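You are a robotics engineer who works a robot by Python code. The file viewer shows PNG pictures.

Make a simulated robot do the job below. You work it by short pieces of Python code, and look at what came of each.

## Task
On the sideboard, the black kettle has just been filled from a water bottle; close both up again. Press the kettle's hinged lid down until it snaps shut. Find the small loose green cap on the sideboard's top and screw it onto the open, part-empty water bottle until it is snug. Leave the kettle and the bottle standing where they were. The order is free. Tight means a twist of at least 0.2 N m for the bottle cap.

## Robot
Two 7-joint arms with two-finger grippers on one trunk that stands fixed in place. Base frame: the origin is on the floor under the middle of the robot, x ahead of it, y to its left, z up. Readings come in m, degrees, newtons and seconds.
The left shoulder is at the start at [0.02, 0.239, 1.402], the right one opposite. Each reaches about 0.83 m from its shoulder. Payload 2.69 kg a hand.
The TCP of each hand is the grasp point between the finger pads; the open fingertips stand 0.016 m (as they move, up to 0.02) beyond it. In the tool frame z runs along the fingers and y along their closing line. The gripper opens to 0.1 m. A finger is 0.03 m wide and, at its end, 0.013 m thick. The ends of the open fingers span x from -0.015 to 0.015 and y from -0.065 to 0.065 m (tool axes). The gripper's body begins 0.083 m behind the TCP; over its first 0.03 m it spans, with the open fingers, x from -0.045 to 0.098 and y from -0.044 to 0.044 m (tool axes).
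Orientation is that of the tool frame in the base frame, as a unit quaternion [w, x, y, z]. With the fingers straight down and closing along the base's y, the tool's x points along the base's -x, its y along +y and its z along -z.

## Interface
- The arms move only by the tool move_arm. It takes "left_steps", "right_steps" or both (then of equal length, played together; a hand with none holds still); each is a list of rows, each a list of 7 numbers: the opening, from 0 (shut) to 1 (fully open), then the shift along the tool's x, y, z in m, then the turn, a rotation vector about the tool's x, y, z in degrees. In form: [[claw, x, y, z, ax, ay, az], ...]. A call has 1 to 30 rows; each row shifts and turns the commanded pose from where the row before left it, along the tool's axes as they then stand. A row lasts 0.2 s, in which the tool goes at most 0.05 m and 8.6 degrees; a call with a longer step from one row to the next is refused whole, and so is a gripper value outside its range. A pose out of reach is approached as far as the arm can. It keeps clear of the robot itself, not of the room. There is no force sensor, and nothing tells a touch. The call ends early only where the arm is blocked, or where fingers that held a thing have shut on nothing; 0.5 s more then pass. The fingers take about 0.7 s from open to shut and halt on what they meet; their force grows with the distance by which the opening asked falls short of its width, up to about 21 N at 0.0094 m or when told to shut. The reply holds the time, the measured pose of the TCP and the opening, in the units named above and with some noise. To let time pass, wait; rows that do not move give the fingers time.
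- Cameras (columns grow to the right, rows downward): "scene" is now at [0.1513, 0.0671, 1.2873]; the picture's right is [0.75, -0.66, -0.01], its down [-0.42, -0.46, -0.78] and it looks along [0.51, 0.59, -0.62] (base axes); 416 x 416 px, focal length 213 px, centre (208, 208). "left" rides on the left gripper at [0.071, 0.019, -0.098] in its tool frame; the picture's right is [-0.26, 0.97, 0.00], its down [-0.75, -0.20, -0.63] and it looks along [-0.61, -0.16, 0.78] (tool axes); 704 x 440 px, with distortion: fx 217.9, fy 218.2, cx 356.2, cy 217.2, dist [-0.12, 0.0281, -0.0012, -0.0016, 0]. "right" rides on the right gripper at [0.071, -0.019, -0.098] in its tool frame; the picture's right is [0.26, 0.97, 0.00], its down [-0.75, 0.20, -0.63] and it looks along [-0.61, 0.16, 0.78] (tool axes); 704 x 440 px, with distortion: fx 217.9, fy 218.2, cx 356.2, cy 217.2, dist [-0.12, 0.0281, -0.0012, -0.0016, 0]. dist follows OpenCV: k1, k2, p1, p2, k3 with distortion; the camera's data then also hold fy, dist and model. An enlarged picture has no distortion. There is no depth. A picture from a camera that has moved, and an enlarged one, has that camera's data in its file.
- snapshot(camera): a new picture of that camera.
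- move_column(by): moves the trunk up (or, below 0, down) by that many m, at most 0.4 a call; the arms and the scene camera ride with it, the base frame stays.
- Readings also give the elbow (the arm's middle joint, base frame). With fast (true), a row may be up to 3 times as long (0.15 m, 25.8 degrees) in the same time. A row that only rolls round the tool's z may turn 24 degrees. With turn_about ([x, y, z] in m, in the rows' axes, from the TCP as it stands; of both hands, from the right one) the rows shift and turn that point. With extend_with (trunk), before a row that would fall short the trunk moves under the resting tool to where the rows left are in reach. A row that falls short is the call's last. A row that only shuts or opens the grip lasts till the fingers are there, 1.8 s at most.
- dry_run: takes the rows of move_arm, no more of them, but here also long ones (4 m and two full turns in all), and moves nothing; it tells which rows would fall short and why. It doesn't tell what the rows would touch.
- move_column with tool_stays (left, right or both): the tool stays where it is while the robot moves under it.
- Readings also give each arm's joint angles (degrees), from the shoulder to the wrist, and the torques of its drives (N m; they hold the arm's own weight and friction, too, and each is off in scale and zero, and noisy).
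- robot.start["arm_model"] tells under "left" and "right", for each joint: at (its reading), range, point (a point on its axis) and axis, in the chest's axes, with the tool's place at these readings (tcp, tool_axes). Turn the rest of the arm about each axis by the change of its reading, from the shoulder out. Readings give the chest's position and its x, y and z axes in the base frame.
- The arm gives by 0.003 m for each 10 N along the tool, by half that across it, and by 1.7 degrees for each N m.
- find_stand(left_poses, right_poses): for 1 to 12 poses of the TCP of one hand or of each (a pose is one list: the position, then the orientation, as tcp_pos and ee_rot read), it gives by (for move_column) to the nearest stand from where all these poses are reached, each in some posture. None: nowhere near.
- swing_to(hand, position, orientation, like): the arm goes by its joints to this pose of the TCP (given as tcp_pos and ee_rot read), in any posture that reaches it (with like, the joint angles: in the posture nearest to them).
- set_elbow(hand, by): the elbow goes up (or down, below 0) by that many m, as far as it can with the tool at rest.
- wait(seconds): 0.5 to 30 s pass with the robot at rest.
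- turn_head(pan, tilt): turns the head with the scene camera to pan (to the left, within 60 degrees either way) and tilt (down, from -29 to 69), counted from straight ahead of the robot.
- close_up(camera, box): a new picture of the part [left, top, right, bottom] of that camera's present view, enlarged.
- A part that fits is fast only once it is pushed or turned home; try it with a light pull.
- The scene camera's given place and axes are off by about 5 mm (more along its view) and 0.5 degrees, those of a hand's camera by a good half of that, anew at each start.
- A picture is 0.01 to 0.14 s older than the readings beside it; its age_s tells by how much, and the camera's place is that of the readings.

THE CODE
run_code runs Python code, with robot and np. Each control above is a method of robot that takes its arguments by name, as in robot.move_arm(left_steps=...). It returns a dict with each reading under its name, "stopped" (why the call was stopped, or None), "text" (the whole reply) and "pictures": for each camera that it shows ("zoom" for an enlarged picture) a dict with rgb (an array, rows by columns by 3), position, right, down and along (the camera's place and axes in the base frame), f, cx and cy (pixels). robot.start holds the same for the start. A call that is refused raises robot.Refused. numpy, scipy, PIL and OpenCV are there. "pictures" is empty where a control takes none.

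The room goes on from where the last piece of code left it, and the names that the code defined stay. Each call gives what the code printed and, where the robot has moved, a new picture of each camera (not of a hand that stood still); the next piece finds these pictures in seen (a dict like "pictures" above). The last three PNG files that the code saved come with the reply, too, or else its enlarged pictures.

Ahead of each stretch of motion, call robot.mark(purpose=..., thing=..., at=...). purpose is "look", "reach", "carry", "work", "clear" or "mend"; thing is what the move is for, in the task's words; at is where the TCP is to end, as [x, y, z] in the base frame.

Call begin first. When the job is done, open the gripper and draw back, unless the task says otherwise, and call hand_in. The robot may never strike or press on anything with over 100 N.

Request:
begin()

```text
The code runs in /workdir/runs/start0.
t: 0.0
left_tcp_pos: [0.3963, 0.4439, 1.362]
left_ee_rot: [0.0, 0.001, 1.0, -0.003]
left_finger_gap: 0.0999
left_joint angles: [151.4, -6.1, -46.8, 101.2, 28.1, -64.5, -54.3]
left_joint torques: [11.7, -3.29, -3.45, -4.58, -0.06, -0.11, 0.17]
left_elbow: [0.1947, 0.2243, 1.6782]
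right_tcp_pos: [0.4283, 0.0446, 1.3142]
right_ee_rot: [-0.001, 0.0, 1.0, -0.001]
right_finger_gap: 0.1001
right_joint angles: [136.7, -3.7, 53.5, 86.5, 144.3, 66.0, -118.2]
right_joint torques: [13.46, 4.19, 3.73, -4.42, 0.0, 0.17, 0.19]
right_elbow: [0.2523, -0.1957, 1.6247]
trunk travel left (down, up): [-0.629, 0.061]
chest position: [0.0237, -0.0003, 1.4017]
chest axes: [[0.9999, -0.0003, -0.0173], [0.0003, 1.0, 0.0], [0.0173, 0.0, 0.9999]]
head pan, tilt: [48.7, 37.7]
at 0 s; pictures: scene, right, left
```

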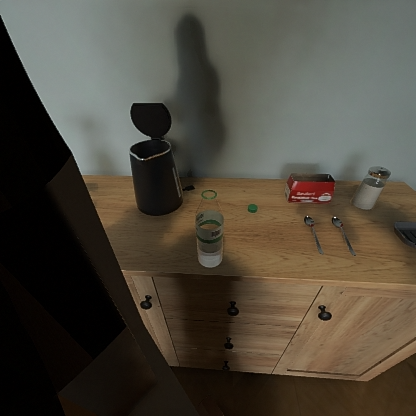

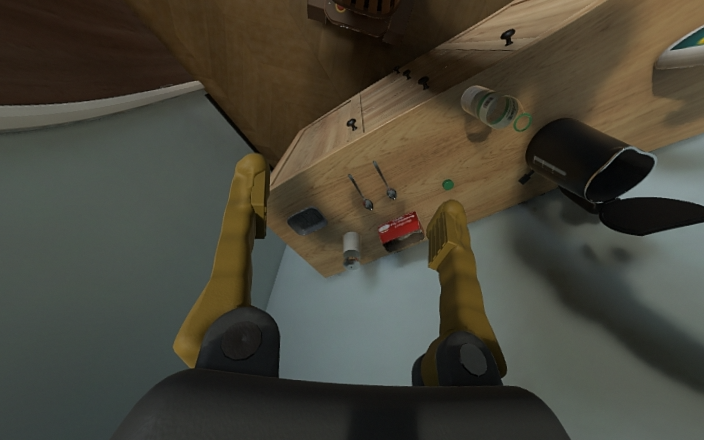

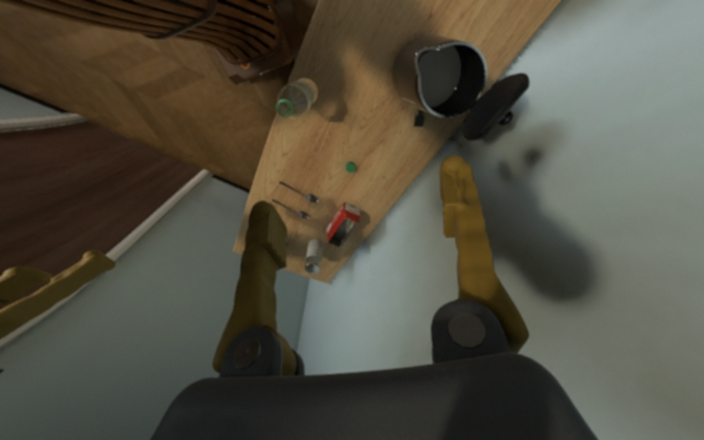

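```python
import json, os
S=robot.start
for k,v in S.items():
    if k not in('pictures','text'): print(k,v)
for c,p in S['pictures'].items():
    print(c,{k:(v if k!='rgb' else v.shape) for k,v in p.items()})
z1=robot.close_up(camera='scene',box=[110,90,250,230])
z2=robot.close_up(camera='scene',box=[175,175,275,275])
print(z1['text'])
print({k:(v if k!='rgb' else v.shape) for k,v in z1['pictures']['zoom'].items()})
print(os.listdir('.'))
```

```text
stopped None
t 0.0
left_tcp_pos [0.3963, 0.4439, 1.362]
left_ee_rot [0.0, 0.001, 1.0, -0.003]
left_finger_gap 0.0999
left_joint angles [151.4, -6.1, -46.8, 101.2, 28.1, -64.5, -54.3]
left_joint torques [11.7, -3.29, -3.45, -4.58, -0.06, -0.11, 0.17]
left_elbow [0.1947, 0.2243, 1.6782]
right_tcp_pos [0.4283, 0.0446, 1.3142]
right_ee_rot [-0.001, 0.0, 1.0, -0.001]
right_finger_gap 0.1001
right_joint angles [136.7, -3.7, 53.5, 86.5, 144.3, 66.0, -118.2]
right_joint torques [13.46, 4.19, 3.73, -4.42, 0.0, 0.17, 0.19]
right_elbow [0.2523, -0.1957, 1.6247]
trunk travel left (down, up) [-0.629, 0.061]
chest position [0.0237, -0.0003, 1.4017]
chest axes [[0.9999, -0.0003, -0.0173], [0.0003, 1.0, 0.0], [0.0173, 0.0, 0.9999]]
head pan, tilt [48.7, 37.7]
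arm_model {'left': {'at': [151.39, -6.13, -46.8, 101.18, 28.12, -64.49, -54.35], 'range': [[-66.0, 170.0], [-23.0, 147.0], [-147.0, 147.0], [2.0, 144.0], [-164.0, 164.0], [-115.0, 115.0], [-172.0, 172.0]], 'point': [[-0.0043, 0.1697, 0.0004], [-0.0043, 0.2387, 0.0004], [0.0403, 0.2284, 0.0856], [0.1634, 0.2257, 0.2771], [0.232, 0.2965, 0.2617], [0.3414, 0.4446, 0.1779], [0.3433, 0.4444, 0.1229]], 'axis': [[0.0, -1.0, 0.0], [-0.886, 0.0, 0.4637], [-0.461, 0.1068, -0.8809], [-0.612, 0.6806, 0.4028], [-0.541, -0.7318, 0.4144], [0.8116, -0.5834, 0.0294], [-0.0342, 0.0027, 0.9994]], 'slides': [False, False, False, False, False, False, False], 'tcp': [0.3485, 0.444, -0.027], 'tool_axes': [[-0.9994, 0.0007, -0.0342], [0.0008, 1.0, -0.0027], [0.0342, -0.0027, -0.9994]]}, 'right': {'at': [136.72, -3.73, 53.46, 86.47, 144.28, 66.05, -118.19], 'range': [[-66.0, 170.0], [-23.0, 147.0], [-147.0, 147.0], [2.0, 144.0], [-164.0, 164.0], [-115.0, 115.0], [-172.0, 172.0]], 'point': [[-0.0043, -0.1699, 0.0004], [-0.0043, -0.2389, 0.0004], [0.0607, -0.2326, 0.0718], [0.2242, -0.1942, 0.2254], [0.2857, -0.1172, 0.2106], [0.376, 0.0456, 0.131], [0.3778, 0.0455, 0.0761]], 'axis': [[0.0, -1.0, 0.0], [0.7398, 0.0, -0.6728], [0.6714, 0.065, 0.7382], [-0.6204, 0.5941, 0.512], [0.4458, 0.8043, -0.3929], [-0.8804, 0.4733, -0.0303], [0.0333, -0.002, -0.9994]], 'slides': [False, False, False, False, False, False, False], 'tcp': [0.3828, 0.0452, -0.0738], 'tool_axes': [[-0.9994, 0.0009, -0.0333], [0.001, 1.0, -0.0019], [0.0333, -0.002, -0.9994]]}}
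scene {'position': array([0.1513, 0.0671, 1.2873]), 'right': array([ 0.7515, -0.6596, -0.013 ]), 'down': array([-0.4167, -0.4593, -0.7845]), 'along': array([ 0.5115,  0.5949, -0.62  ]), 'f': 212.8, 'cx': 208.0, 'cy': 208.0, 'age_s': 0.026, 'rgb': (416, 416, 3)}
right {'position': array([0.3579, 0.0251, 1.4124]), 'right': array([-2.578e-01,  9.662e-01, -9.000e-04]), 'down': array([0.7509, 0.2009, 0.6291]), 'along': array([ 0.608 ,  0.1616, -0.7774]), 'f': 217.9, 'cx': 356.2, 'cy': 217.2, 'fy': 218.2, 'dist': array([-0.12  ,  0.0281, -0.0012, -0.0016,  0.    ]), 'model': 'radial', 'age_s': 0.029, 'rgb': (440, 704, 3)}
left {'position': array([0.3263, 0.4636, 1.4603]), 'right': array([ 0.2582,  0.9661, -0.0021]), 'down': array([ 0.7502, -0.1991,  0.6305]), 'along': array([ 0.6086, -0.1644, -0.7762]), 'f': 217.9, 'cx': 356.2, 'cy': 217.2, 'fy': 218.2, 'dist': array([-0.12  ,  0.0281, -0.0012, -0.0016,  0.    ]), 'model': 'radial', 'age_s': 0.021, 'rgb': (440, 704, 3)}
2.97 times; it has an f, cx and cy of its own
{'position': array([0.1513, 0.0671, 1.2873]), 'right': array([ 0.7515, -0.6596, -0.013 ]), 'down': array([-0.4167, -0.4593, -0.7845]), 'along': array([ 0.5115,  0.5949, -0.62  ]), 'f': 632.2, 'cx': 291.2, 'cy': 350.6, 'age_s': 0.026, 'rgb': (416, 416, 3)}
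['now.json', '.link', '.new', '.mark', '.shown', 'printed.txt', 'pics']
at 0 s; pictures: 002_zoom.png, 003_zoom.png
```

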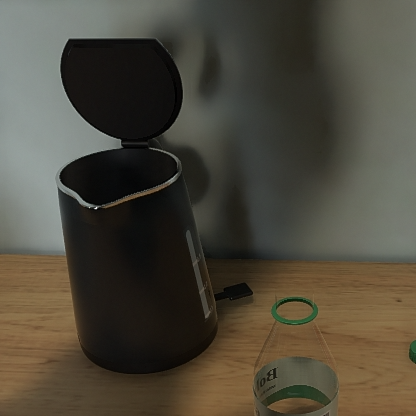

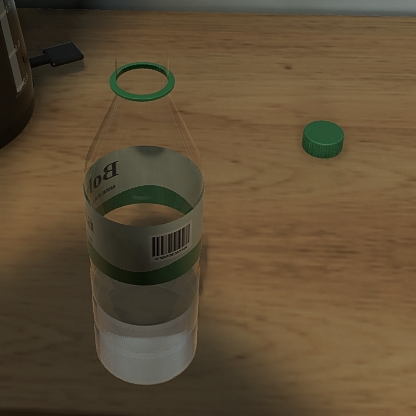

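```python
import cv2
from PIL import Image
from scipy.spatial.transform import Rotation as Rot
def ray(p,u,v):
    if 'dist' in p and p['dist'] is not None and np.any(p['dist']):
        K=np.array([[p['f'],0,p['cx']],[0,p.get('fy',p['f']),p['cy']],[0,0,1.]])
        xy=cv2.undistortPointsIter(np.array([[[u,v]]],float),K,np.array(p['dist']),None,None,(cv2.TERM_CRITERIA_COUNT|cv2.TERM_CRITERIA_EPS,100,1e-9))[0,0]
    else:
        xy=((u-p['cx'])/p['f'],(v-p['cy'])/p.get('fy',p['f']))
    d=xy[0]*np.array(p['right'])+xy[1]*np.array(p['down'])+np.array(p['along'])
    return np.array(p['position']),d/np.linalg.norm(d)
def proj(p,X):
    X=np.atleast_2d(X)-np.array(p['position'])
    c=np.stack([X@p['right'],X@p['down'],X@p['along']],1)
    K=np.array([[p['f'],0,p['cx']],[0,p.get('fy',p['f']),p['cy']],[0,0,1.]])
    dist=np.array(p['dist']) if 'dist' in p and p['dist'] is not None else np.zeros(5)
    return cv2.projectPoints(c,np.zeros(3),np.zeros(3),K,dist)[0][:,0]
def tri(*rs):
    A=np.zeros((3,3));b=np.zeros(3)
    for o,d in rs:
        M=np.eye(3)-np.outer(d,d);A+=M;b+=M@o
    X=np.linalg.solve(A,b)
    return X,[round(float(np.linalg.norm(np.cross(X-o,d))),4) for o,d in rs]
def onz(r,z):
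    o,d=r;return o+d*(z-o[2])/d[2]
def info(p): return {k:(v if k!='rgb' else v.shape) for k,v in p.items()}
def zoom(cam,box):
    return robot.close_up(camera=cam,box=box)['pictures']['zoom']
def save(p,name,s=1,gamma=1.0):
    im=p['rgb'] if isinstance(p,dict) else p
    if gamma!=1: im=(255*(im/255.)**gamma).astype(np.uint8)
    if s!=1: im=cv2.resize(im,None,fx=s,fy=s,interpolation=cv2.INTER_CUBIC)
    Image.fromarray(im).save(name)
np.set_printoptions(precision=4,suppress=True)
Z={}
Z['sk']=z1['pictures']['zoom'];Z['sb']=z2['pictures']['zoom']
Z['lk']=zoom('left',[370,20,560,160])
Z['rk']=zoom('right',[500,100,704,250])
Z['lb']=zoom('left',[250,60,410,185])
for k in ['lk','rk','lb']: print(info(Z[k]))
```

```text
{'position': array([0.3263, 0.4636, 1.4603]), 'right': array([ 0.2582,  0.9661, -0.0021]), 'down': array([ 0.7502, -0.1991,  0.6305]), 'along': array([ 0.6086, -0.1644, -0.7762]), 'f': 573.4, 'cx': 24.5, 'cy': 593.1, 'age_s': 0.021, 'rgb': (442, 704, 3)}
{'position': array([0.3579, 0.0251, 1.4124]), 'right': array([-0.2578,  0.9662, -0.0009]), 'down': array([0.7509, 0.2009, 0.6291]), 'along': array([ 0.608 ,  0.1616, -0.7774]), 'f': 559.3, 'cx': -342.6, 'cy': 344.0, 'age_s': 0.029, 'rgb': (442, 704, 3)}
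{'position': array([0.3263, 0.4636, 1.4603]), 'right': array([ 0.2582,  0.9661, -0.0021]), 'down': array([ 0.7502, -0.1991,  0.6305]), 'along': array([ 0.6086, -0.1644, -0.7762]), 'f': 695.9, 'cx': 443.3, 'cy': 544.6, 'age_s': 0.021, 'rgb': (442, 704, 3)}
at 0 s; pictures: 004_zoom.png, 005_zoom.png, 006_zoom.png
```

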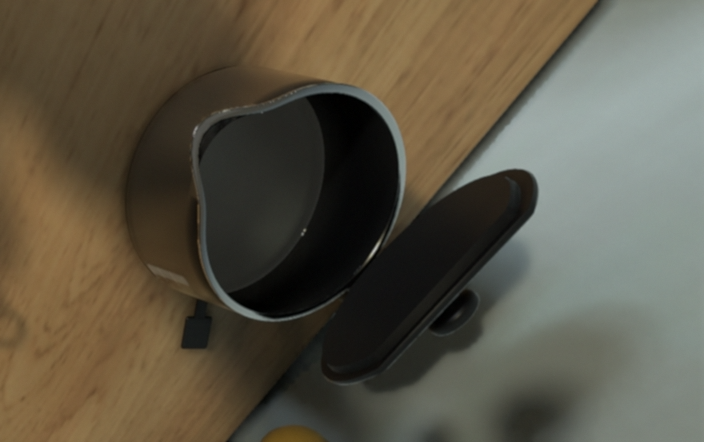

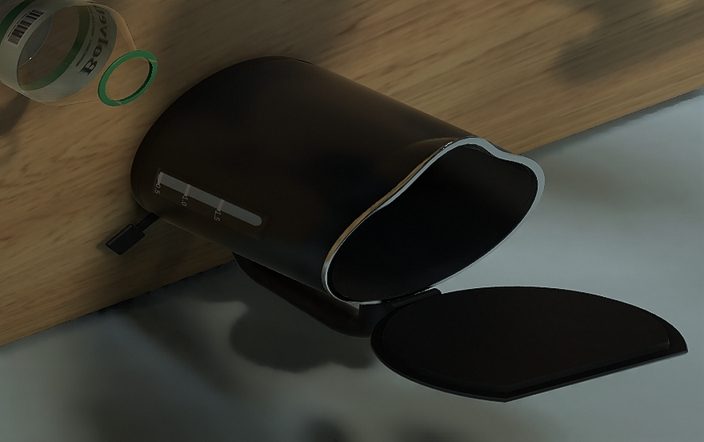

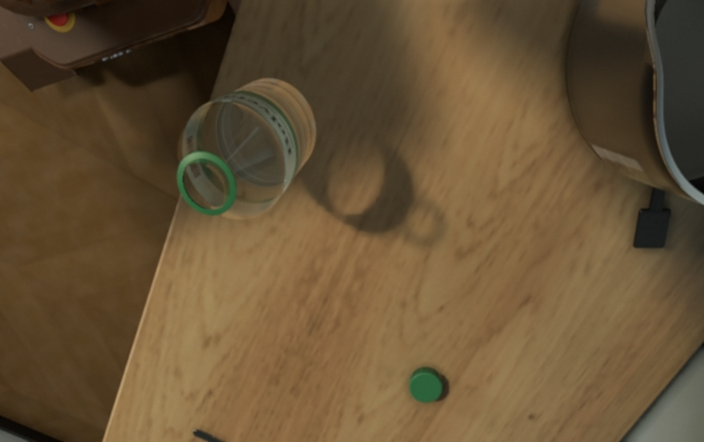

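```python
Z['sc']=zoom('scene',[228,184,276,232])
Z['sn']=zoom('scene',[180,170,240,230])
Z['rb']=zoom('right',[425,75,565,200])
for k in ['sc','sn','rb']: print(info(Z[k]))
save(Z['sc'],'a.png',2);save(Z['sn'],'b.png',2,0.8);save(Z['rb'],'c.png',2,0.8)
```

```text
{'position': array([0.1513, 0.0671, 1.2873]), 'right': array([ 0.7515, -0.6596, -0.013 ]), 'down': array([-0.4167, -0.4593, -0.7845]), 'along': array([ 0.5115,  0.5949, -0.62  ]), 'f': 1843.9, 'cx': -173.3, 'cy': 208.0, 'age_s': 0.026, 'rgb': (416, 416, 3)}
{'position': array([0.1513, 0.0671, 1.2873]), 'right': array([ 0.7515, -0.6596, -0.013 ]), 'down': array([-0.4167, -0.4593, -0.7845]), 'along': array([ 0.5115,  0.5949, -0.62  ]), 'f': 1475.1, 'cx': 194.1, 'cy': 263.5, 'age_s': 0.026, 'rgb': (416, 416, 3)}
{'position': array([0.3579, 0.0251, 1.4124]), 'right': array([-0.2578,  0.9662, -0.0009]), 'down': array([0.7509, 0.2009, 0.6291]), 'along': array([ 0.608 ,  0.1616, -0.7774]), 'f': 665.8, 'cx': -120.7, 'cy': 494.5, 'age_s': 0.029, 'rgb': (442, 704, 3)}
at 0 s; pictures: a.png, b.png, c.png
```

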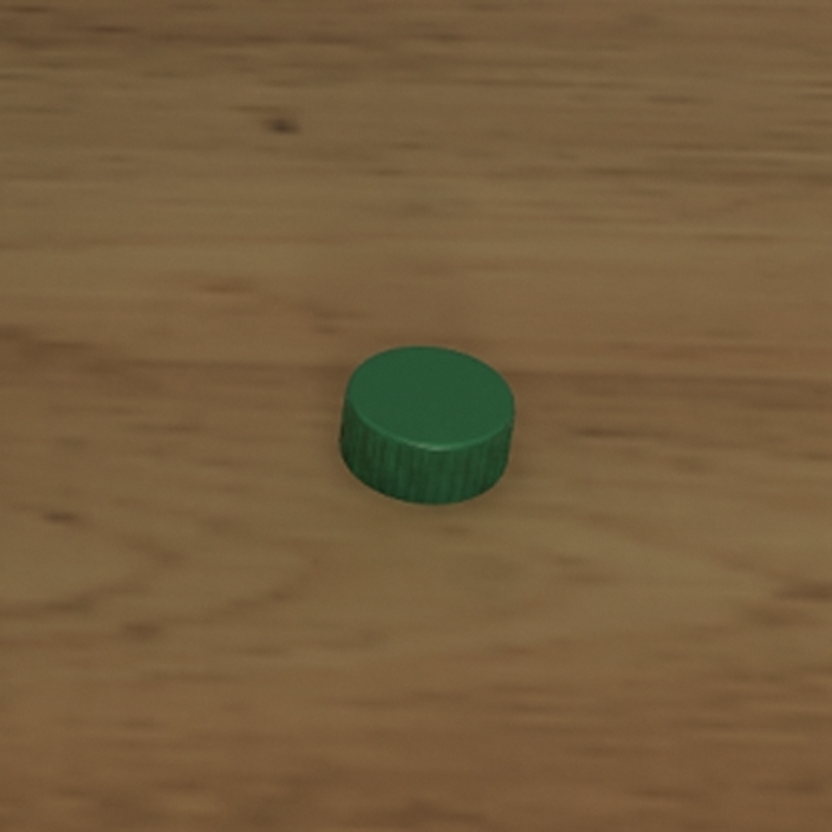

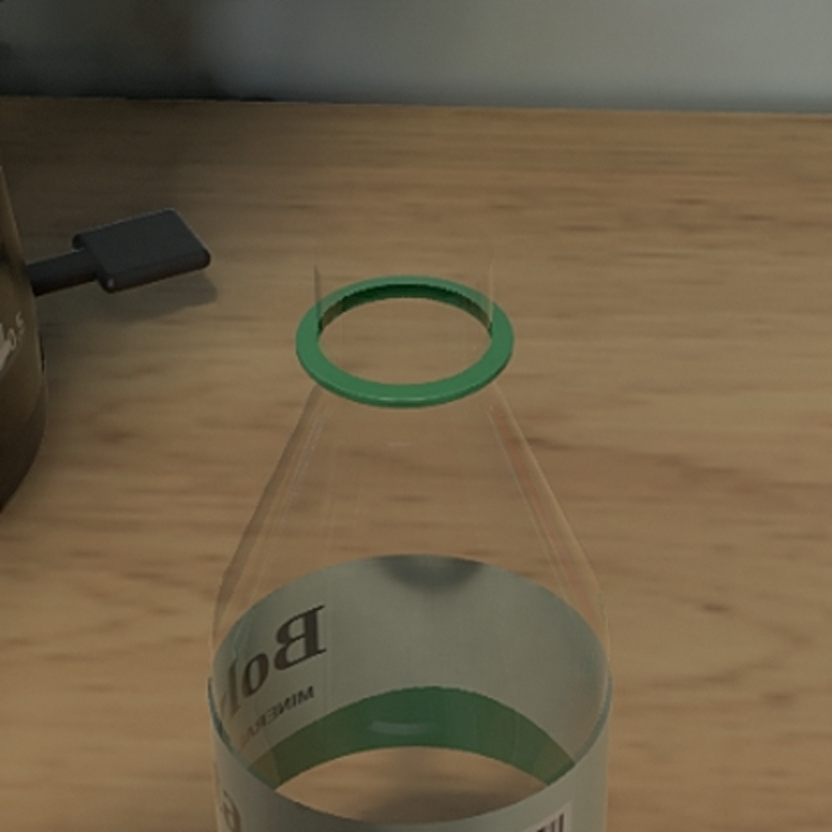

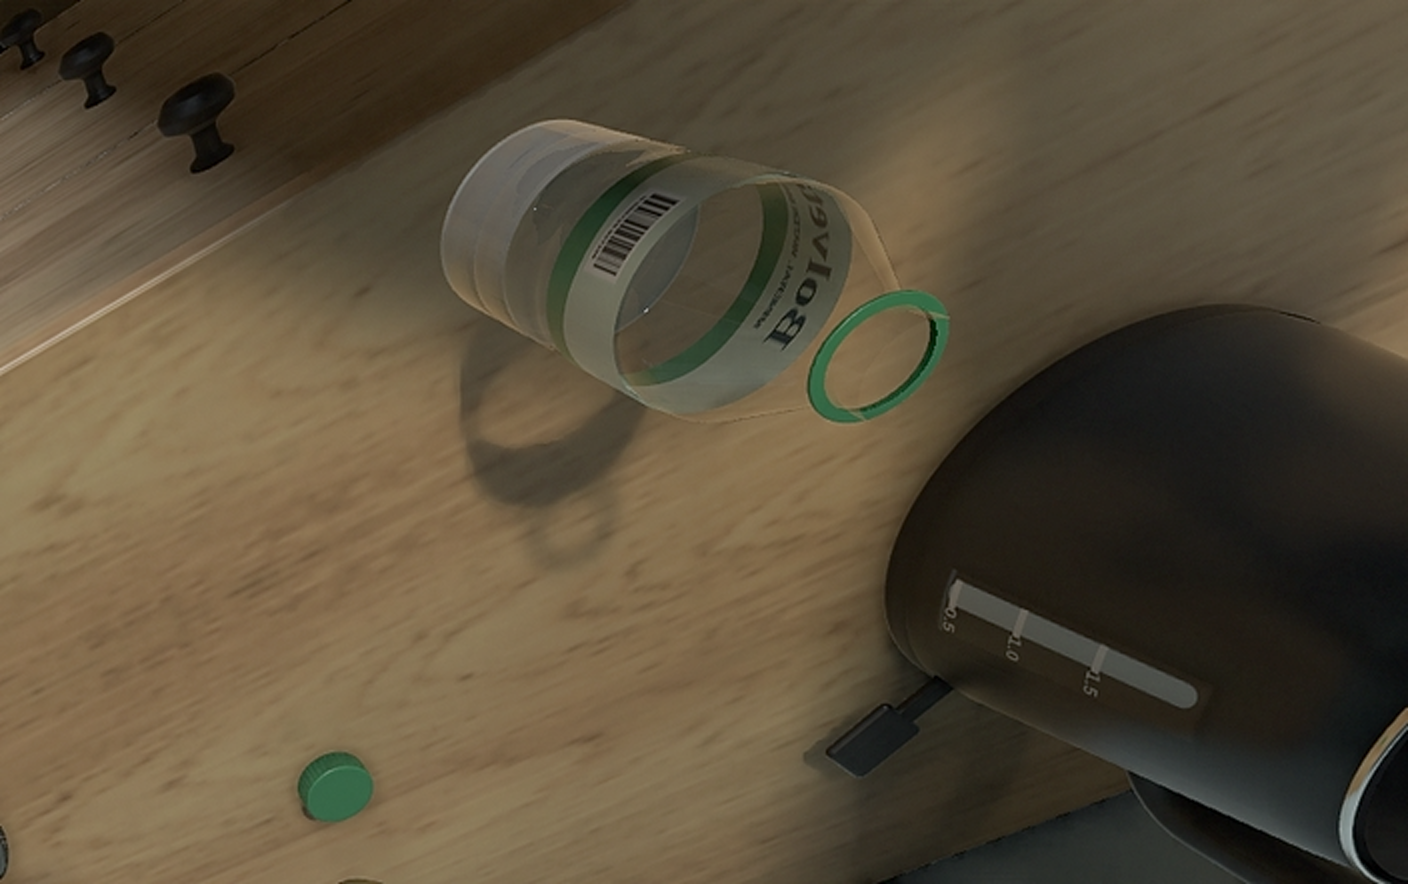

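```python
cap,e=tri(ray(Z['sc'],430/2,397/2),ray(Z['rb'],339/2,793/2),ray(Z['lb'],425,387));print('cap top',cap,e)
ring,e=tri(ray(Z['sn'],405/2,337/2),ray(Z['rb'],880/2,357/2),ray(Z['lb'],206,183));print('ring',ring,e)
def depth(p,X): return (X-p['position'])@p['along']
print('cap dia',170/2/Z['sc']['f']*depth(Z['sc'],cap),'ring dia',217/2/Z['sn']['f']*depth(Z['sn'],ring),'neck',176/2/Z['sn']['f']*depth(Z['sn'],ring))
spout,e=tri(ray(Z['sk'],95,208),ray(Z['lk'],198,126),ray(Z['rk'],466,139));print('spout',spout,e)
lc1,e=tri(ray(Z['sk'],69,39),ray(Z['lk'],530,172),ray(Z['rk'],687,351));print('lid corner L',lc1,e)
lc2,e=tri(ray(Z['sk'],156,39),ray(Z['rk'],504,401));print('lid corner R',lc2,e, proj(Z['lk'],lc2))
lc1,e=tri(ray(Z['sk'],69,39),ray(Z['rk'],687,351));print('lid corner L',lc1,e, proj(Z['lk'],lc1))
hinge,e=tri(ray(Z['sk'],135,143),ray(Z['rk'],411,298));print('hinge',hinge,e,proj(Z['lk'],hinge))
sw,e=tri(ray(Z['sk'],238,291),ray(Z['lk'],196,332),ray(Z['rk'],124,240));print('switch',sw,e)
sp=S['pictures']['scene']
for zz in [cap[2]-0.014]:
    for uv in [(125,271),(300,280),(415,287),(85,175),(250,179),(403,182)]:
        print(uv,onz(ray(sp,*uv),zz))
```

```text
cap top [0.5995 0.3711 0.8734] [0.0021, 0.0037, 0.0024]
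ring [0.3721 0.3195 1.0544] [0.001, 0.003, 0.0024]
cap dia 0.030733082574484715 ring dia 0.029968091762372022 neck 0.02430591774275334
spout [0.3484 0.5538 1.0524] [0.0034, 0.0023, 0.0047]
lid corner L [0.4027 0.6646 1.1581] [0.0051, 0.0072, 0.0023]
lid corner R [0.4623 0.6063 1.159 ] [0.0009, 0.0009] [[363.95   365.5729]]
lid corner L [0.405  0.6586 1.1598] [0.0011, 0.0011] [[506.5723 203.3892]]
hinge [0.4419 0.6373 1.0615] [0.0004, 0.0004] [[348.4335 267.7864]]
switch [0.511  0.5794 0.8828] [0.0018, 0.0022, 0.0038]
(125, 271) [0.1993 0.4288 0.8594]
(300, 280) [0.4852 0.1412 0.8594]
(415, 287) [ 0.6551 -0.0335  0.8594]
(85, 175) [0.2749 0.9802 0.8594]
(250, 179) [0.7459 0.5047 0.8594]
(403, 182) [1.1499 0.1043 0.8594]
at 0 s; pictures: none, as the robot has not moved
```

```python
Z['ll']=zoom('left',[435,60,545,150])
Z['rl']=zoom('right',[550,160,704,245])
Z['sl']=zoom('scene',[115,95,190,170])
save(Z['ll'],'a.png',2,0.5);save(Z['rl'],'b.png',2,0.5);save(Z['sl'],'c.png',2,0.5)
```

```text
at 0 s; pictures: a.png, b.png, c.png
```

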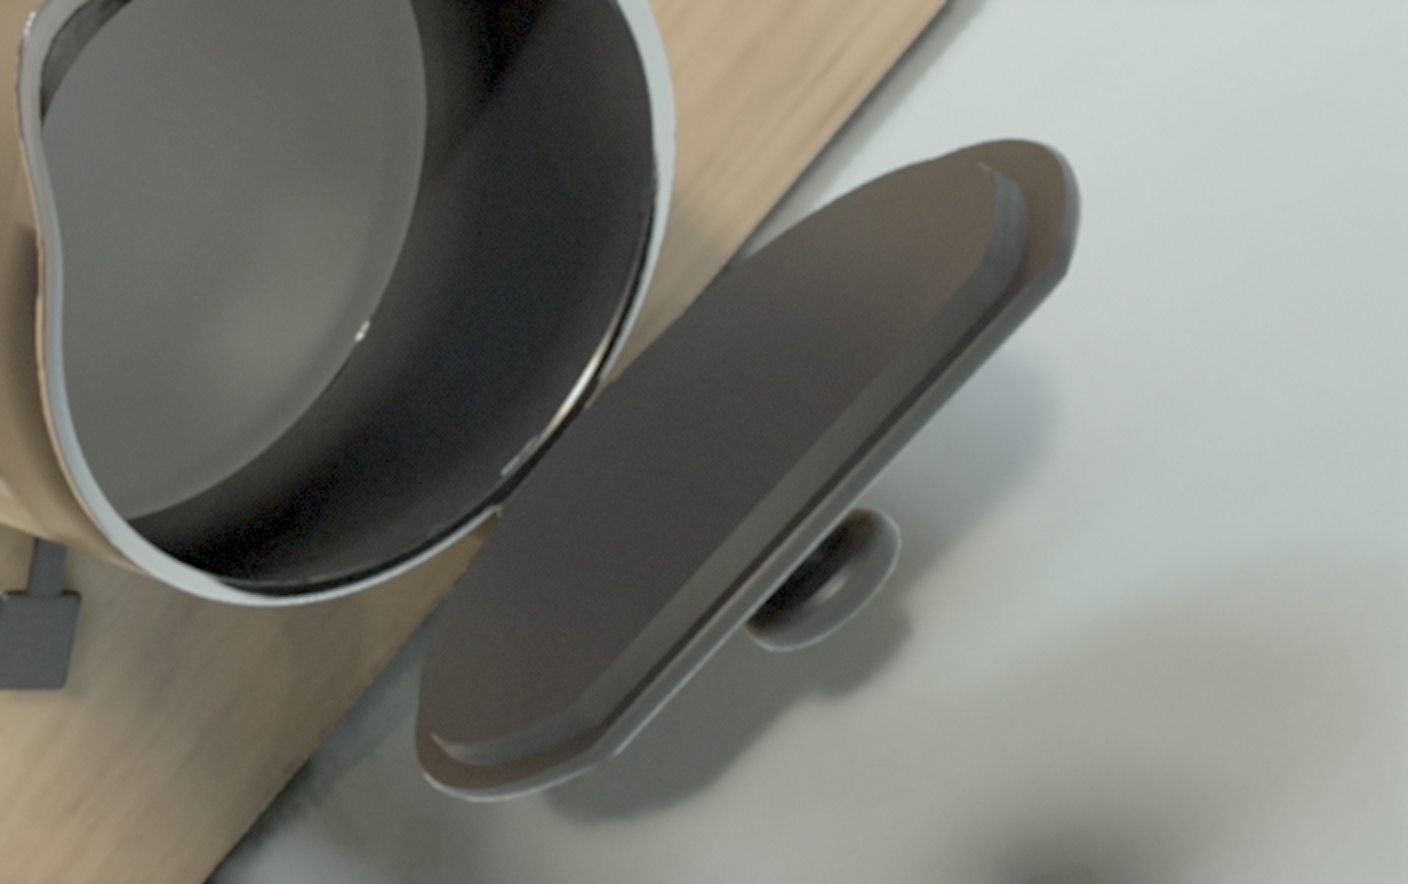

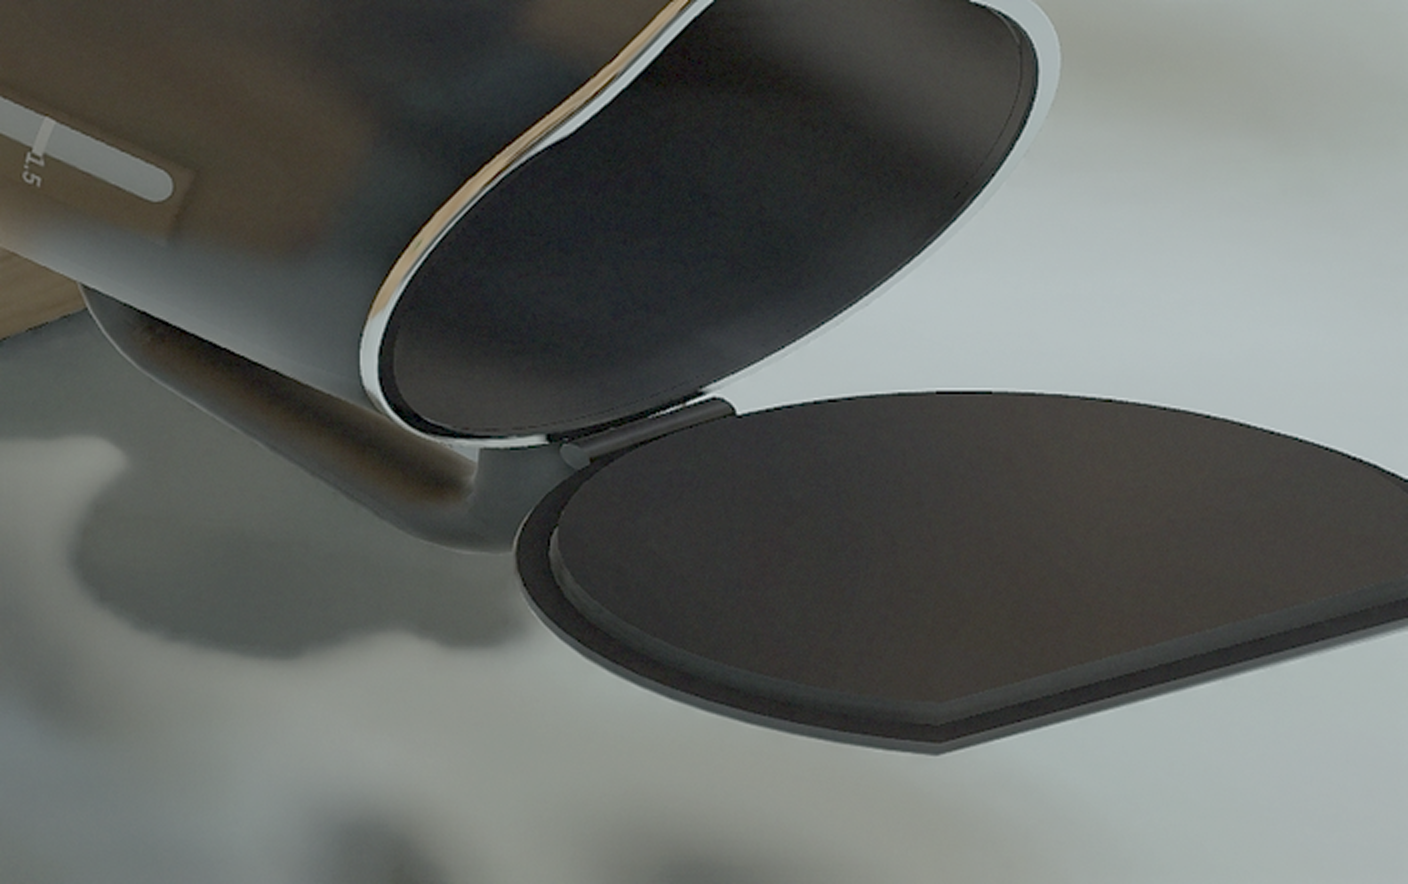

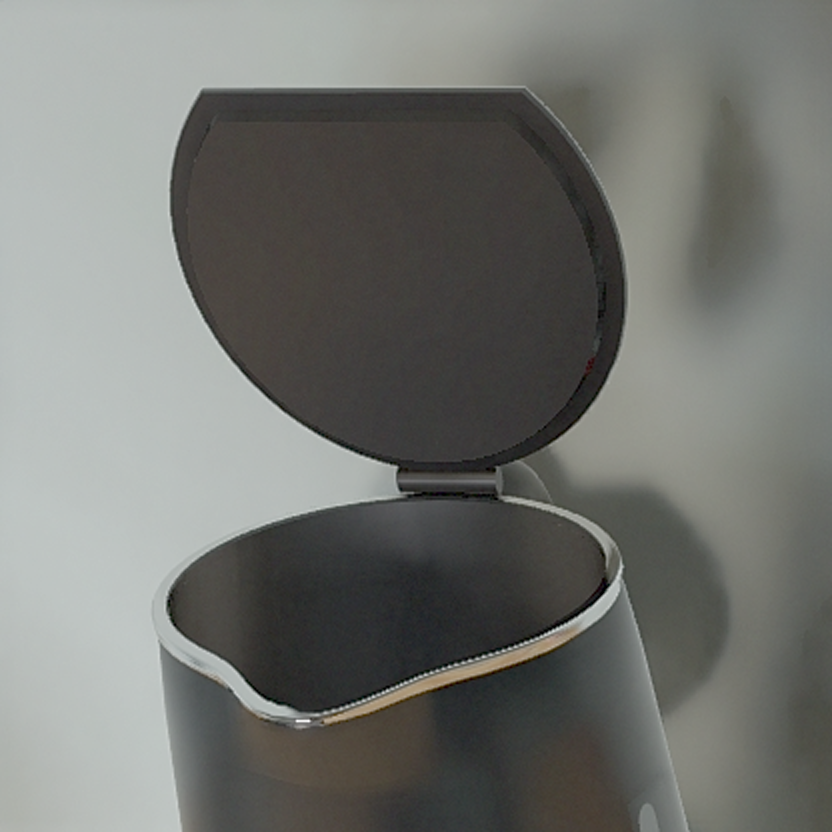

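```python
from scipy.optimize import least_squares
OBS=[]
def ob(name,cam,p,u,v,s=1,w=1): OBS.append((name,cam,{k:x for k,x in p.items() if k!='rgb'},u/s,v/s,w))
ob('cap','scene',Z['sc'],430,397,2);ob('cap','right',Z['rb'],339,793,2);ob('cap','left',Z['lb'],425.5,387.5)
ob('ring','scene',Z['sn'],405,337,2);ob('ring','right',Z['rb'],880,357,2);ob('ring','left',Z['lb'],206.5,183.5)
ob('lcL','scene',Z['sl'],203,90,2);ob('lcL','right',Z['rk'],687,351);ob('lcL','left',Z['ll'],1062,268,2)
ob('lcR','scene',Z['sl'],526,88,2);ob('lcR','right',Z['rl'],940,748,2);ob('lcR','left',Z['ll'],606,752,2)
ob('hL','scene',Z['sl'],398,479,2);ob('hL','right',Z['rl'],724,409,2)
ob('hR','scene',Z['sl'],499,481,2);ob('hR','right',Z['rl'],573,456,2)
ob('sw','scene',Z['sn'],143,244,2);ob('sw','right',Z['rb'],873,741,2);ob('sw','left',Z['lk'],196,332)
ob('spout','scene',Z['sl'],292,716,2,.3);ob('spout','left',Z['lk'],199,127,1,.3);ob('spout','right',Z['rk'],462,141,1,.3)
CAMS=['scene','left','right']
CAL={c:np.zeros(6) for c in CAMS}
def corr(p,cam,cal=None):
    c=(CAL if cal is None else cal)[cam]
    R=np.stack([p['right'],p['down'],p['along']],1)
    U,_,Vt=np.linalg.svd(R);R=U@Vt
    q=dict(p);q['position']=np.array(p['position'])+R@c[:3]
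    R2=R@Rot.from_rotvec(c[3:]).as_matrix()
    q['right'],q['down'],q['along']=R2.T
    return q
def BA(verbose=True,fixed={}):
    names=sorted({o[0] for o in OBS})
    names=[n for n in names if n not in fixed and sum(o[0]==n for o in OBS)>1]
    X0=np.array([tri(*[ray(o[2],o[3],o[4]) for o in OBS if o[0]==n])[0] for n in names])
    sig={'scene':np.r_[.003,.003,.005,[np.radians(.35)]*3],'left':np.r_[.002,.002,.003,[np.radians(.2)]*3],'right':np.r_[.002,.002,.003,[np.radians(.2)]*3]}
    use=[o for o in OBS if o[0] in names or o[0] in fixed]
    def f(x):
        cal={c:x[6*i:6*i+6] for i,c in enumerate(CAMS)}
        P=dict(zip(names,x[18:].reshape(-1,3)));P.update(fixed)
        r=[cal[c]/sig[c] for c in CAMS]
        for n,c,p,u,v,w in use:
            r.append(w*(proj(corr(p,c,cal),P[n])[0]-[u,v])/p['f']/0.0012)
        return np.concatenate(r)
    s=least_squares(f,np.r_[np.zeros(18),X0.ravel()],x_scale=0.003)
    for i,c in enumerate(CAMS): CAL[c]=s.x[6*i:6*i+6]
    P=dict(zip(names,s.x[18:].reshape(-1,3)))
    if verbose:
        for c in CAMS: print(c,CAL[c][:3],np.degrees(CAL[c][3:]))
        cov=np.linalg.inv(s.jac.T@s.jac);sd=np.sqrt(np.diag(cov))[18:].reshape(-1,3)
        for n,d in zip(names,sd): print(n,P[n],'sd',d)
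        print([(o[0],o[1],np.round(r,1).tolist()) for o,r in zip(use,s.fun[18:].reshape(-1,2)) if np.abs(r).max()>1.2])
    return P
P=BA()
H=(P['hL']+P['hR'])/2;T=(P['lcL']+P['lcR'])/2
ax=P['lcR']-P['lcL'];print('axis',ax/np.linalg.norm(ax),np.linalg.norm(ax));ax[2]=0;ax/=np.linalg.norm(ax)
fw=np.array([ax[1],-ax[0],0]);print('fw',fw,(P['spout']-H),'lid',(T-H)@fw,(T-H)[2],(T-H)@ax)
# knob: rays in the lid's mid plane
for uv in [(866,612),(895,535),(775,648),(835,590)]:
    o,d=ray(corr(Z['ll'],'left'),uv[0]/2,uv[1]/2)
    for hz in (0.05,0.06,0.07,0.08,0.09):
        X=onz((o,d),H[2]+hz);print(uv,hz,round((X-H)@fw,4),round((X-H)@ax,4))
# bottle heights
pb=corr(Z['sb'],'scene')
for z in np.arange(0.85,1.08,0.01): print(round(z,3),proj(pb,np.r_[P['ring'][:2],z])[0], proj(corr(Z['sn'],'scene'),np.r_[P['ring'][:2],z])[0]*2,round(pb['f']/depth(pb,np.r_[P['ring'][:2],z])))
```

```text
scene [ 0.0009  0.0002 -0.0069] [-0.3369 -0.0355 -0.1601]
left [-0.0003 -0.0011 -0.0011] [0.0408 0.0473 0.0292]
right [0.0005 0.0011 0.0029] [-0.1064 -0.0694  0.17  ]
cap [0.6028 0.3717 0.8686] sd [0.0032 0.0025 0.005 ]
hL [0.4398 0.6682 1.0514] sd [0.0024 0.0049 0.0041]
hR [0.46   0.6478 1.0511] sd [0.0025 0.0047 0.0041]
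lcL [0.4105 0.6743 1.1547] sd [0.0021 0.0041 0.0033]
lcR [0.4675 0.619  1.1544] sd [0.0023 0.0034 0.003 ]
ring [0.3733 0.32   1.0523] sd [0.0018 0.0019 0.003 ]
spout [0.3494 0.5572 1.0498] sd [0.0021 0.0032 0.0038]
sw [0.5131 0.582  0.8788] sd [0.0028 0.0037 0.0052]
[]
axis [ 0.7171 -0.6969 -0.0037] 0.07943716204462113
fw [-0.6969 -0.7171  0.    ] [-0.1005 -0.1008 -0.0014] lid 0.01575908458512312 0.10332682189583542 0.0001156693629649799
(866, 612) 0.05 -0.0421 -0.0033
(866, 612) 0.06 -0.0347 -0.0019
(866, 612) 0.07 -0.0272 -0.0006
(866, 612) 0.08 -0.0197 0.0008
(866, 612) 0.09 -0.0122 0.0022
(895, 535) 0.05 -0.0347 -0.0144
(895, 535) 0.06 -0.0274 -0.0127
(895, 535) 0.07 -0.0201 -0.011
(895, 535) 0.08 -0.0129 -0.0094
(895, 535) 0.09 -0.0056 -0.0077
(775, 648) 0.05 -0.0328 0.0094
(775, 648) 0.06 -0.0255 0.0104
(775, 648) 0.07 -0.0183 0.0114
(775, 648) 0.08 -0.0111 0.0124
(775, 648) 0.09 -0.0039 0.0134
(835, 590) 0.05 -0.0335 -0.0029
(835, 590) 0.06 -0.0263 -0.0015
(835, 590) 0.07 -0.019 -0.0002
(835, 590) 0.08 -0.0118 0.0012
(835, 590) 0.09 -0.0045 0.0025
0.85 [145.023  350.9476] [ 413.9423 1239.1266] 1631
0.86 [144.9285 340.5543] [ 413.6273 1204.4836] 1650
0.87 [144.8318 329.916 ] [ 413.3048 1169.0245] 1669
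0.88 [144.7327 319.0243] [ 412.9747 1132.7202] 1689
0.89 [144.6313 307.8697] [ 412.6365 1095.5401] 1709
0.9 [144.5274 296.4428] [ 412.2902 1057.4521] 1730
0.91 [144.4209 284.7335] [ 411.9352 1018.4226] 1751
0.92 [144.3117 272.731 ] [411.5714 978.4163] 1773
0.93 [144.1998 260.4243] [411.1984 937.3959] 1796
0.94 [144.085  247.8017] [410.8158 895.3225] 1819
0.95 [143.9673 234.8509] [410.4232 852.1549] 1843
0.96 [143.8464 221.5588] [410.0203 807.8499] 1867
0.97 [143.7223 207.9118] [409.6067 762.362 ] 1892
0.98 [143.5948 193.8955] [409.1818 715.6431] 1917
0.99 [143.4639 179.4947] [408.7453 667.6427] 1944
1.0 [143.3293 164.6934] [408.2966 618.3071] 1971
1.01 [143.1909 149.4746] [407.8353 567.58  ] 1998
1.02 [143.0485 133.8203] [407.3608 515.4016] 2027
1.03 [142.902  117.7117] [406.8726 461.7088] 2056
1.04 [142.7512 101.1287] [406.3699 406.4345] 2087
1.05 [142.5959  84.05  ] [405.8522 349.508 ] 2118
1.06 [142.4359  66.453 ] [405.3188 290.854 ] 2150
1.07 [142.2709  48.3138] [404.769  230.3927] 2183
1.08 [142.1008  29.6069] [404.202  168.0392] 2217
at 0 s; pictures: none, as the robot has not moved
```

```python
from scipy.spatial.transform import Slerp
from scipy.interpolate import CubicSpline
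def q2R(q): return Rot.from_quat([q[1],q[2],q[3],q[0]]).as_matrix()
def R2q(R):
    q=Rot.from_matrix(R).as_quat();return [float(q[3]),float(q[0]),float(q[1]),float(q[2])]
def frame(z,x):
    z=np.array(z,float);z/=np.linalg.norm(z);x=np.array(x,float);x-=z*(x@z);x/=np.linalg.norm(x)
    return np.stack([x,np.cross(z,x),z],1)
UP=np.array([0,0,1.])
CMD={h:[np.array(S[h+'_tcp_pos']),q2R(S[h+'_ee_rot']),1.0] for h in('left','right')}
LAST=S
def rows_of(h,poses,start=None):
    p,R,g=start or CMD[h];rows=[]
    for p2,R2,g2 in poses:
        rows.append([float(np.clip(g2,0,1))]+[float(x) for x in R.T@(p2-p)]+[float(x) for x in np.degrees(Rot.from_matrix(R.T@R2).as_rotvec())])
        p,R=p2,R2
    return rows
def ease(n,a=0.25):
    t=(np.arange(n)+.5)/n;v=np.minimum(1,np.minimum(t,1-t)/a);return np.cumsum(v)/v.sum()
def path(h,wps,v=0.04,w=7.5,n=None,start=None):
    W=[start or CMD[h]]+list(wps)
    d=[max(np.linalg.norm(b[0]-a[0])/v,np.degrees(Rot.from_matrix(a[1].T@b[1]).magnitude())/w,1e-3) for a,b in zip(W,W[1:])]
    s=np.r_[0,np.cumsum(d)]
    if n is None: n=max(2,int(np.ceil(s[-1]/0.75)))
    cs=CubicSpline(s,np.array([x[0] for x in W]),bc_type='natural');sl=Slerp(s,Rot.from_matrix(np.array([x[1] for x in W])))
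    tt=np.clip(ease(n)*s[-1],0,s[-1])
    return [[cs(t),sl(t).as_matrix(),float(np.interp(t,s,[x[2] for x in W]))] for t in tt]
def report(r,hs=('left','right')):
    print('t',r.get('t'),'stopped',r['stopped'],'chest',r.get('chest position'))
    for h in hs:
        if h+'_tcp_pos' not in r: continue
        p=np.array(r[h+'_tcp_pos']);R=q2R(r[h+'_ee_rot'])
        print(h,p,'err mm',np.round(1000*(p-CMD[h][0]),1),'rot err(base)',np.round(np.degrees(Rot.from_matrix(R@CMD[h][1].T).as_rotvec()),2),'gap',r[h+'_finger_gap'])
        print('   q',r[h+'_joint angles'],'tau',r[h+'_joint torques'],'elbow',r[h+'_elbow'])
HIST=[]
def go(left=None,right=None,**kw):
    global LAST
    a={}
    if left: a['left_steps']=rows_of('left',left)
    if right: a['right_steps']=rows_of('right',right)
    r=robot.move_arm(**a,**kw)
    if left: CMD['left']=list(left[-1])
    if right: CMD['right']=list(right[-1])
    LAST=r;HIST.append({k:v for k,v in r.items() if k!='pictures'})
    report(r,[h for h,x in(('left',left),('right',right)) if x])
    if r['stopped']: print(r['text'])
    return r
def dry(left=None,right=None):
    a={}
    if left: a['left_steps']=rows_of('left',left)
    if right: a['right_steps']=rows_of('right',right)
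    r=robot.dry_run(**a);print(r['text']);return r
def Rk(lean):
    a=np.radians(lean);return frame(-UP*np.cos(a)-fw*np.sin(a),fw)
def K(f,z): return H+fw*f+UP*z
for lean in (5,10,15):
    print('lean',lean)
    dry(left=[[K(-0.02,0.16),Rk(lean),.45],[K(-0.028,0.105),Rk(lean),.45],[K(0.04,0.1),Rk(lean/2),.45],[K(0.085,0.02),Rk(0),.45]])
Rb=frame([0,1,0],UP)
dry(right=[[np.array([0.373,0.22,1.19]),Rb,1]])
print(robot.find_stand(left_poses=[[0.603,0.372,0.878]+R2q(Rk(0)),[0.373,0.32,1.075]+R2q(Rk(0))],right_poses=[[0.373,0.22,0.97]+R2q(Rb),[0.373,0.32,0.97]+R2q(Rb)])['text'])
```

```text
lean 5
every row is in reach
lean 10
every row is in reach
lean 15
every row is in reach
every row is in reach
by: None
at 0 s; pictures: scene
```

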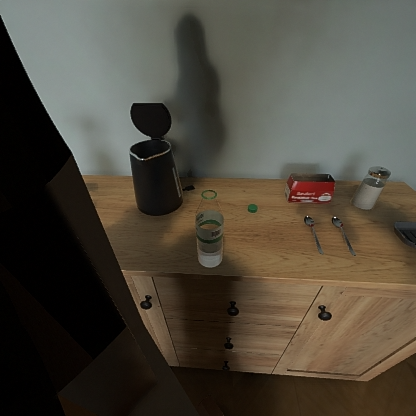

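```python
def Rdown(az,lean=0,ldir=0):
    R=frame(-UP,[np.cos(np.radians(az)),np.sin(np.radians(az)),0])
    d=np.array([np.cos(np.radians(ldir)),np.sin(np.radians(ldir)),0])
    return Rot.from_rotvec(np.radians(lean)*np.cross(-UP,d)).as_matrix()@R
for az in (135,180,225,270,315,0,45,90):
    print(az,[robot.find_stand(left_poses=[[0.603,0.372,0.878]+R2q(Rdown(az,l,13))])['text'] for l in (0,5)],robot.find_stand(left_poses=[[0.373,0.32,1.075]+R2q(Rdown(az))])['text'])
for az in (60,75,90,105):
    Rr=frame([np.cos(np.radians(az)),np.sin(np.radians(az)),0],UP)
    print('right',az,robot.find_stand(right_poses=[[0.373,0.32,0.97]+R2q(Rr)])['text'],robot.find_stand(right_poses=[list(np.array([0.373,0.32,0.97])-0.1*Rr[:,2])+R2q(Rr)])['text'])
AM=S['arm_model']
def fk(h,q,chest=None,cax=None):
    m=AM[h];R=np.eye(3);t=np.zeros(3);pts=[];axs=[]
    for i in range(7):
        a=R@np.array(m['axis'][i]);p=R@np.array(m['point'][i])+t;pts.append(p);axs.append(a)
        Q=Rot.from_rotvec(a/np.linalg.norm(a)*np.radians(q[i]-m['at'][i])).as_matrix()
        R=Q@R;t=Q@(t-p)+p
    C=np.array(S['chest axes'] if cax is None else cax).T;c=np.array(S['chest position'] if chest is None else chest)
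    return C@(R@m['tcp']+t)+c,C@R@np.array(m['tool_axes']).T,np.array(pts)@C.T+c,np.array(axs)@C.T
for h in('left','right'):
    o=fk(h,S[h+'_joint angles']);print(o[0],S[h+'_tcp_pos']);print(o[1]);print(o[2])
```

```text
135 ['by: None', 'by: -0.3'] by: 0.0
180 ['by: None', 'by: -0.3'] by: 0.0
225 ['by: None', 'by: -0.3'] by: 0.0
270 ['by: None', 'by: -0.3'] by: 0.0
315 ['by: None', 'by: -0.3'] by: 0.0
0 ['by: None', 'by: -0.3'] by: 0.0
45 ['by: None', 'by: -0.3'] by: 0.0
90 ['by: None', 'by: -0.3'] by: 0.0
right 60 by: -0.3 by: -0.1
right 75 by: -0.3 by: -0.2
right 90 by: -0.4 by: -0.2
right 105 by: -0.4 by: -0.4
[0.3716 0.4436 1.3686] [0.3963, 0.4439, 1.362]
[[-0.9999 -0.0001  0.0165]
 [-0.0001  1.     -0.0033]
 [-0.0165 -0.0034 -0.9999]]
[[0.0195 0.1694 1.4022]
 [0.0195 0.2384 1.4022]
 [0.0655 0.2281 1.4866]
 [0.1919 0.2255 1.676 ]
 [0.2602 0.2963 1.6593]
 [0.3681 0.4444 1.5736]
 [0.3691 0.4441 1.5185]]
[0.405  0.045  1.3213] [0.4283, 0.0446, 1.3142]
[[-0.9999  0.0008  0.0154]
 [ 0.0008  1.     -0.0005]
 [-0.0154 -0.0005 -0.9999]]
[[ 0.0194 -0.1702  1.4022]
 [ 0.0193 -0.2392  1.4022]
 [ 0.0856 -0.233   1.4724]
 [ 0.2518 -0.1947  1.6231]
 [ 0.313  -0.1177  1.6073]
 [ 0.4019  0.0451  1.5262]
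 [ 0.4027  0.0451  1.4712]]
at 0 s; pictures: scene
```

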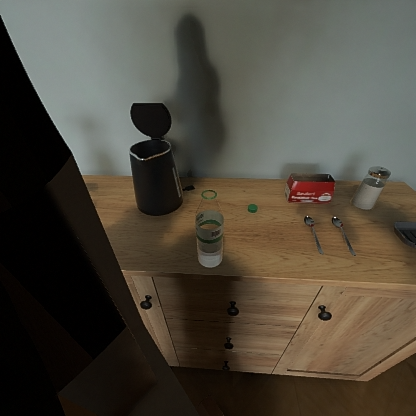

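```python
tgt=K(-0.018,0.15)
robot.mark(purpose='reach',thing="kettle's hinged lid",at=[float(x) for x in tgt])
p0=CMD['left'][0]
mid=(p0+tgt)/2+UP*0.02
Rm=Slerp([0,1],Rot.from_matrix([CMD['left'][1],Rk(8)]))(0.55).as_matrix()
pl=path('left',[[mid,Rm,0.7],[tgt,Rk(8),0.42]])
print(len(pl))
r=go(left=pl)
print(r['text'])
o=fk('left',r['left_joint angles'],r['chest position'],r['chest axes']);print(o[0],o[1][:,2],Rk(8)[:,2])
```

```text
10
t 3.4 stopped None chest [0.0239, 0.0005, 1.4028]
left [0.4595 0.6701 1.2019] err mm [-2.9 -0.8  0.7] rot err(base) [-0.14 -0.04  0.21] gap 0.0435
   q [116.9, 27.0, -50.2, 57.9, 41.2, -58.2, -19.5] tau [15.05, -6.15, -4.0, -3.95, -0.05, 0.03, 0.12] elbow [0.2775, 0.4052, 1.5109]
t: 3.4
left_tcp_pos: [0.4595, 0.6701, 1.2019]
left_ee_rot: [0.064, -0.39, 0.918, 0.026]
left_finger_gap: 0.0435
left_joint angles: [116.9, 27.0, -50.2, 57.9, 41.2, -58.2, -19.5]
left_joint torques: [15.05, -6.15, -4.0, -3.95, -0.05, 0.03, 0.12]
left_elbow: [0.2775, 0.4052, 1.5109]
right_tcp_pos: [0.4287, 0.0445, 1.3131]
right_ee_rot: [-0.002, 0.0, 1.0, -0.002]
right_finger_gap: 0.1001
right_joint angles: [136.6, -3.7, 53.4, 86.7, 144.2, 65.9, -118.2]
right_joint torques: [13.39, 4.9, 3.63, -4.39, -0.01, 0.08, 0.2]
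right_elbow: [0.2529, -0.1965, 1.6229]
left joints allow a turn about the tool's z of: [180.0, -190.0]
trunk travel left (down, up): [-0.629, 0.061]
chest position: [0.0239, 0.0005, 1.4028]
chest axes: [[0.9999, -0.0003, -0.0173], [0.0003, 1.0, 0.0], [0.0173, 0.0, 0.9999]]
head pan, tilt: [48.7, 37.7]
[0.4395 0.6713 1.2106] [ 0.1148  0.1002 -0.9884] [ 0.097   0.0998 -0.9903]
at 3 s; pictures: scene, left
```

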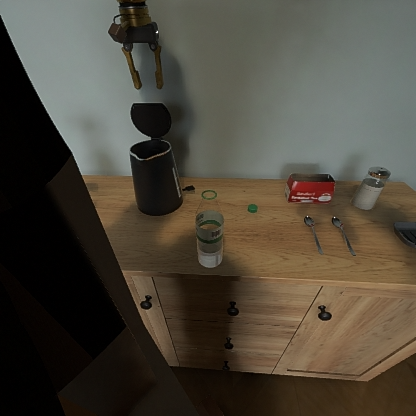

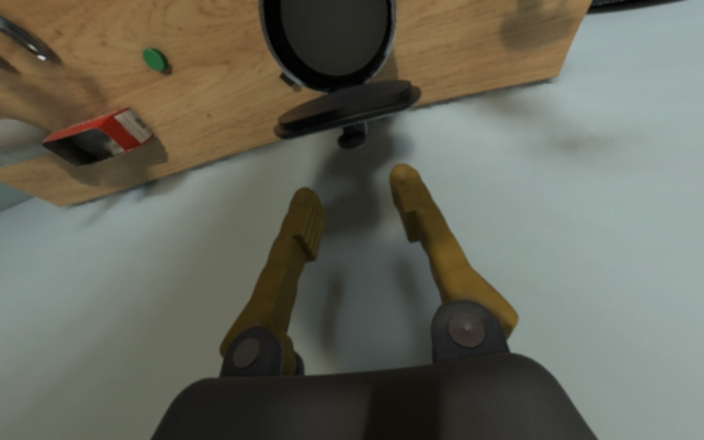

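```python
Z['l2']=zoom('left',[250,40,450,170])
Z['s2']=zoom('scene',[85,10,205,130])
Z['l2c']=zoom('left',[100,25,220,100])
save(Z['l2'],'a.png',2,0.5);save(Z['s2'],'b.png',2,0.6);save(Z['l2c'],'c.png',1,0.8)
print(proj(corr(Z['l2'],'left'),[P['lcL'],P['lcR'],P['hL'],P['hR'],P['sw']])*2)
print(proj(corr(Z['l2c'],'left'),P['cap']))
p=np.array(r['left_tcp_pos']);R=q2R(r['left_ee_rot'])
print(proj(corr(Z['s2'],'scene'),[p+R@[0,s*0.028,0.019] for s in(-1,1)])*2)
```

```text
[[1024.3178  470.0054]
 [ 275.717   680.8336]
 [ 761.7756  386.4629]
 [ 593.1534  433.1468]
 [ 303.5381  258.7388]]
[[282.9016 191.3312]]
[[510.8385 548.1074]
 [372.5201 548.9248]]
at 3 s; pictures: a.png, b.png, c.png
```

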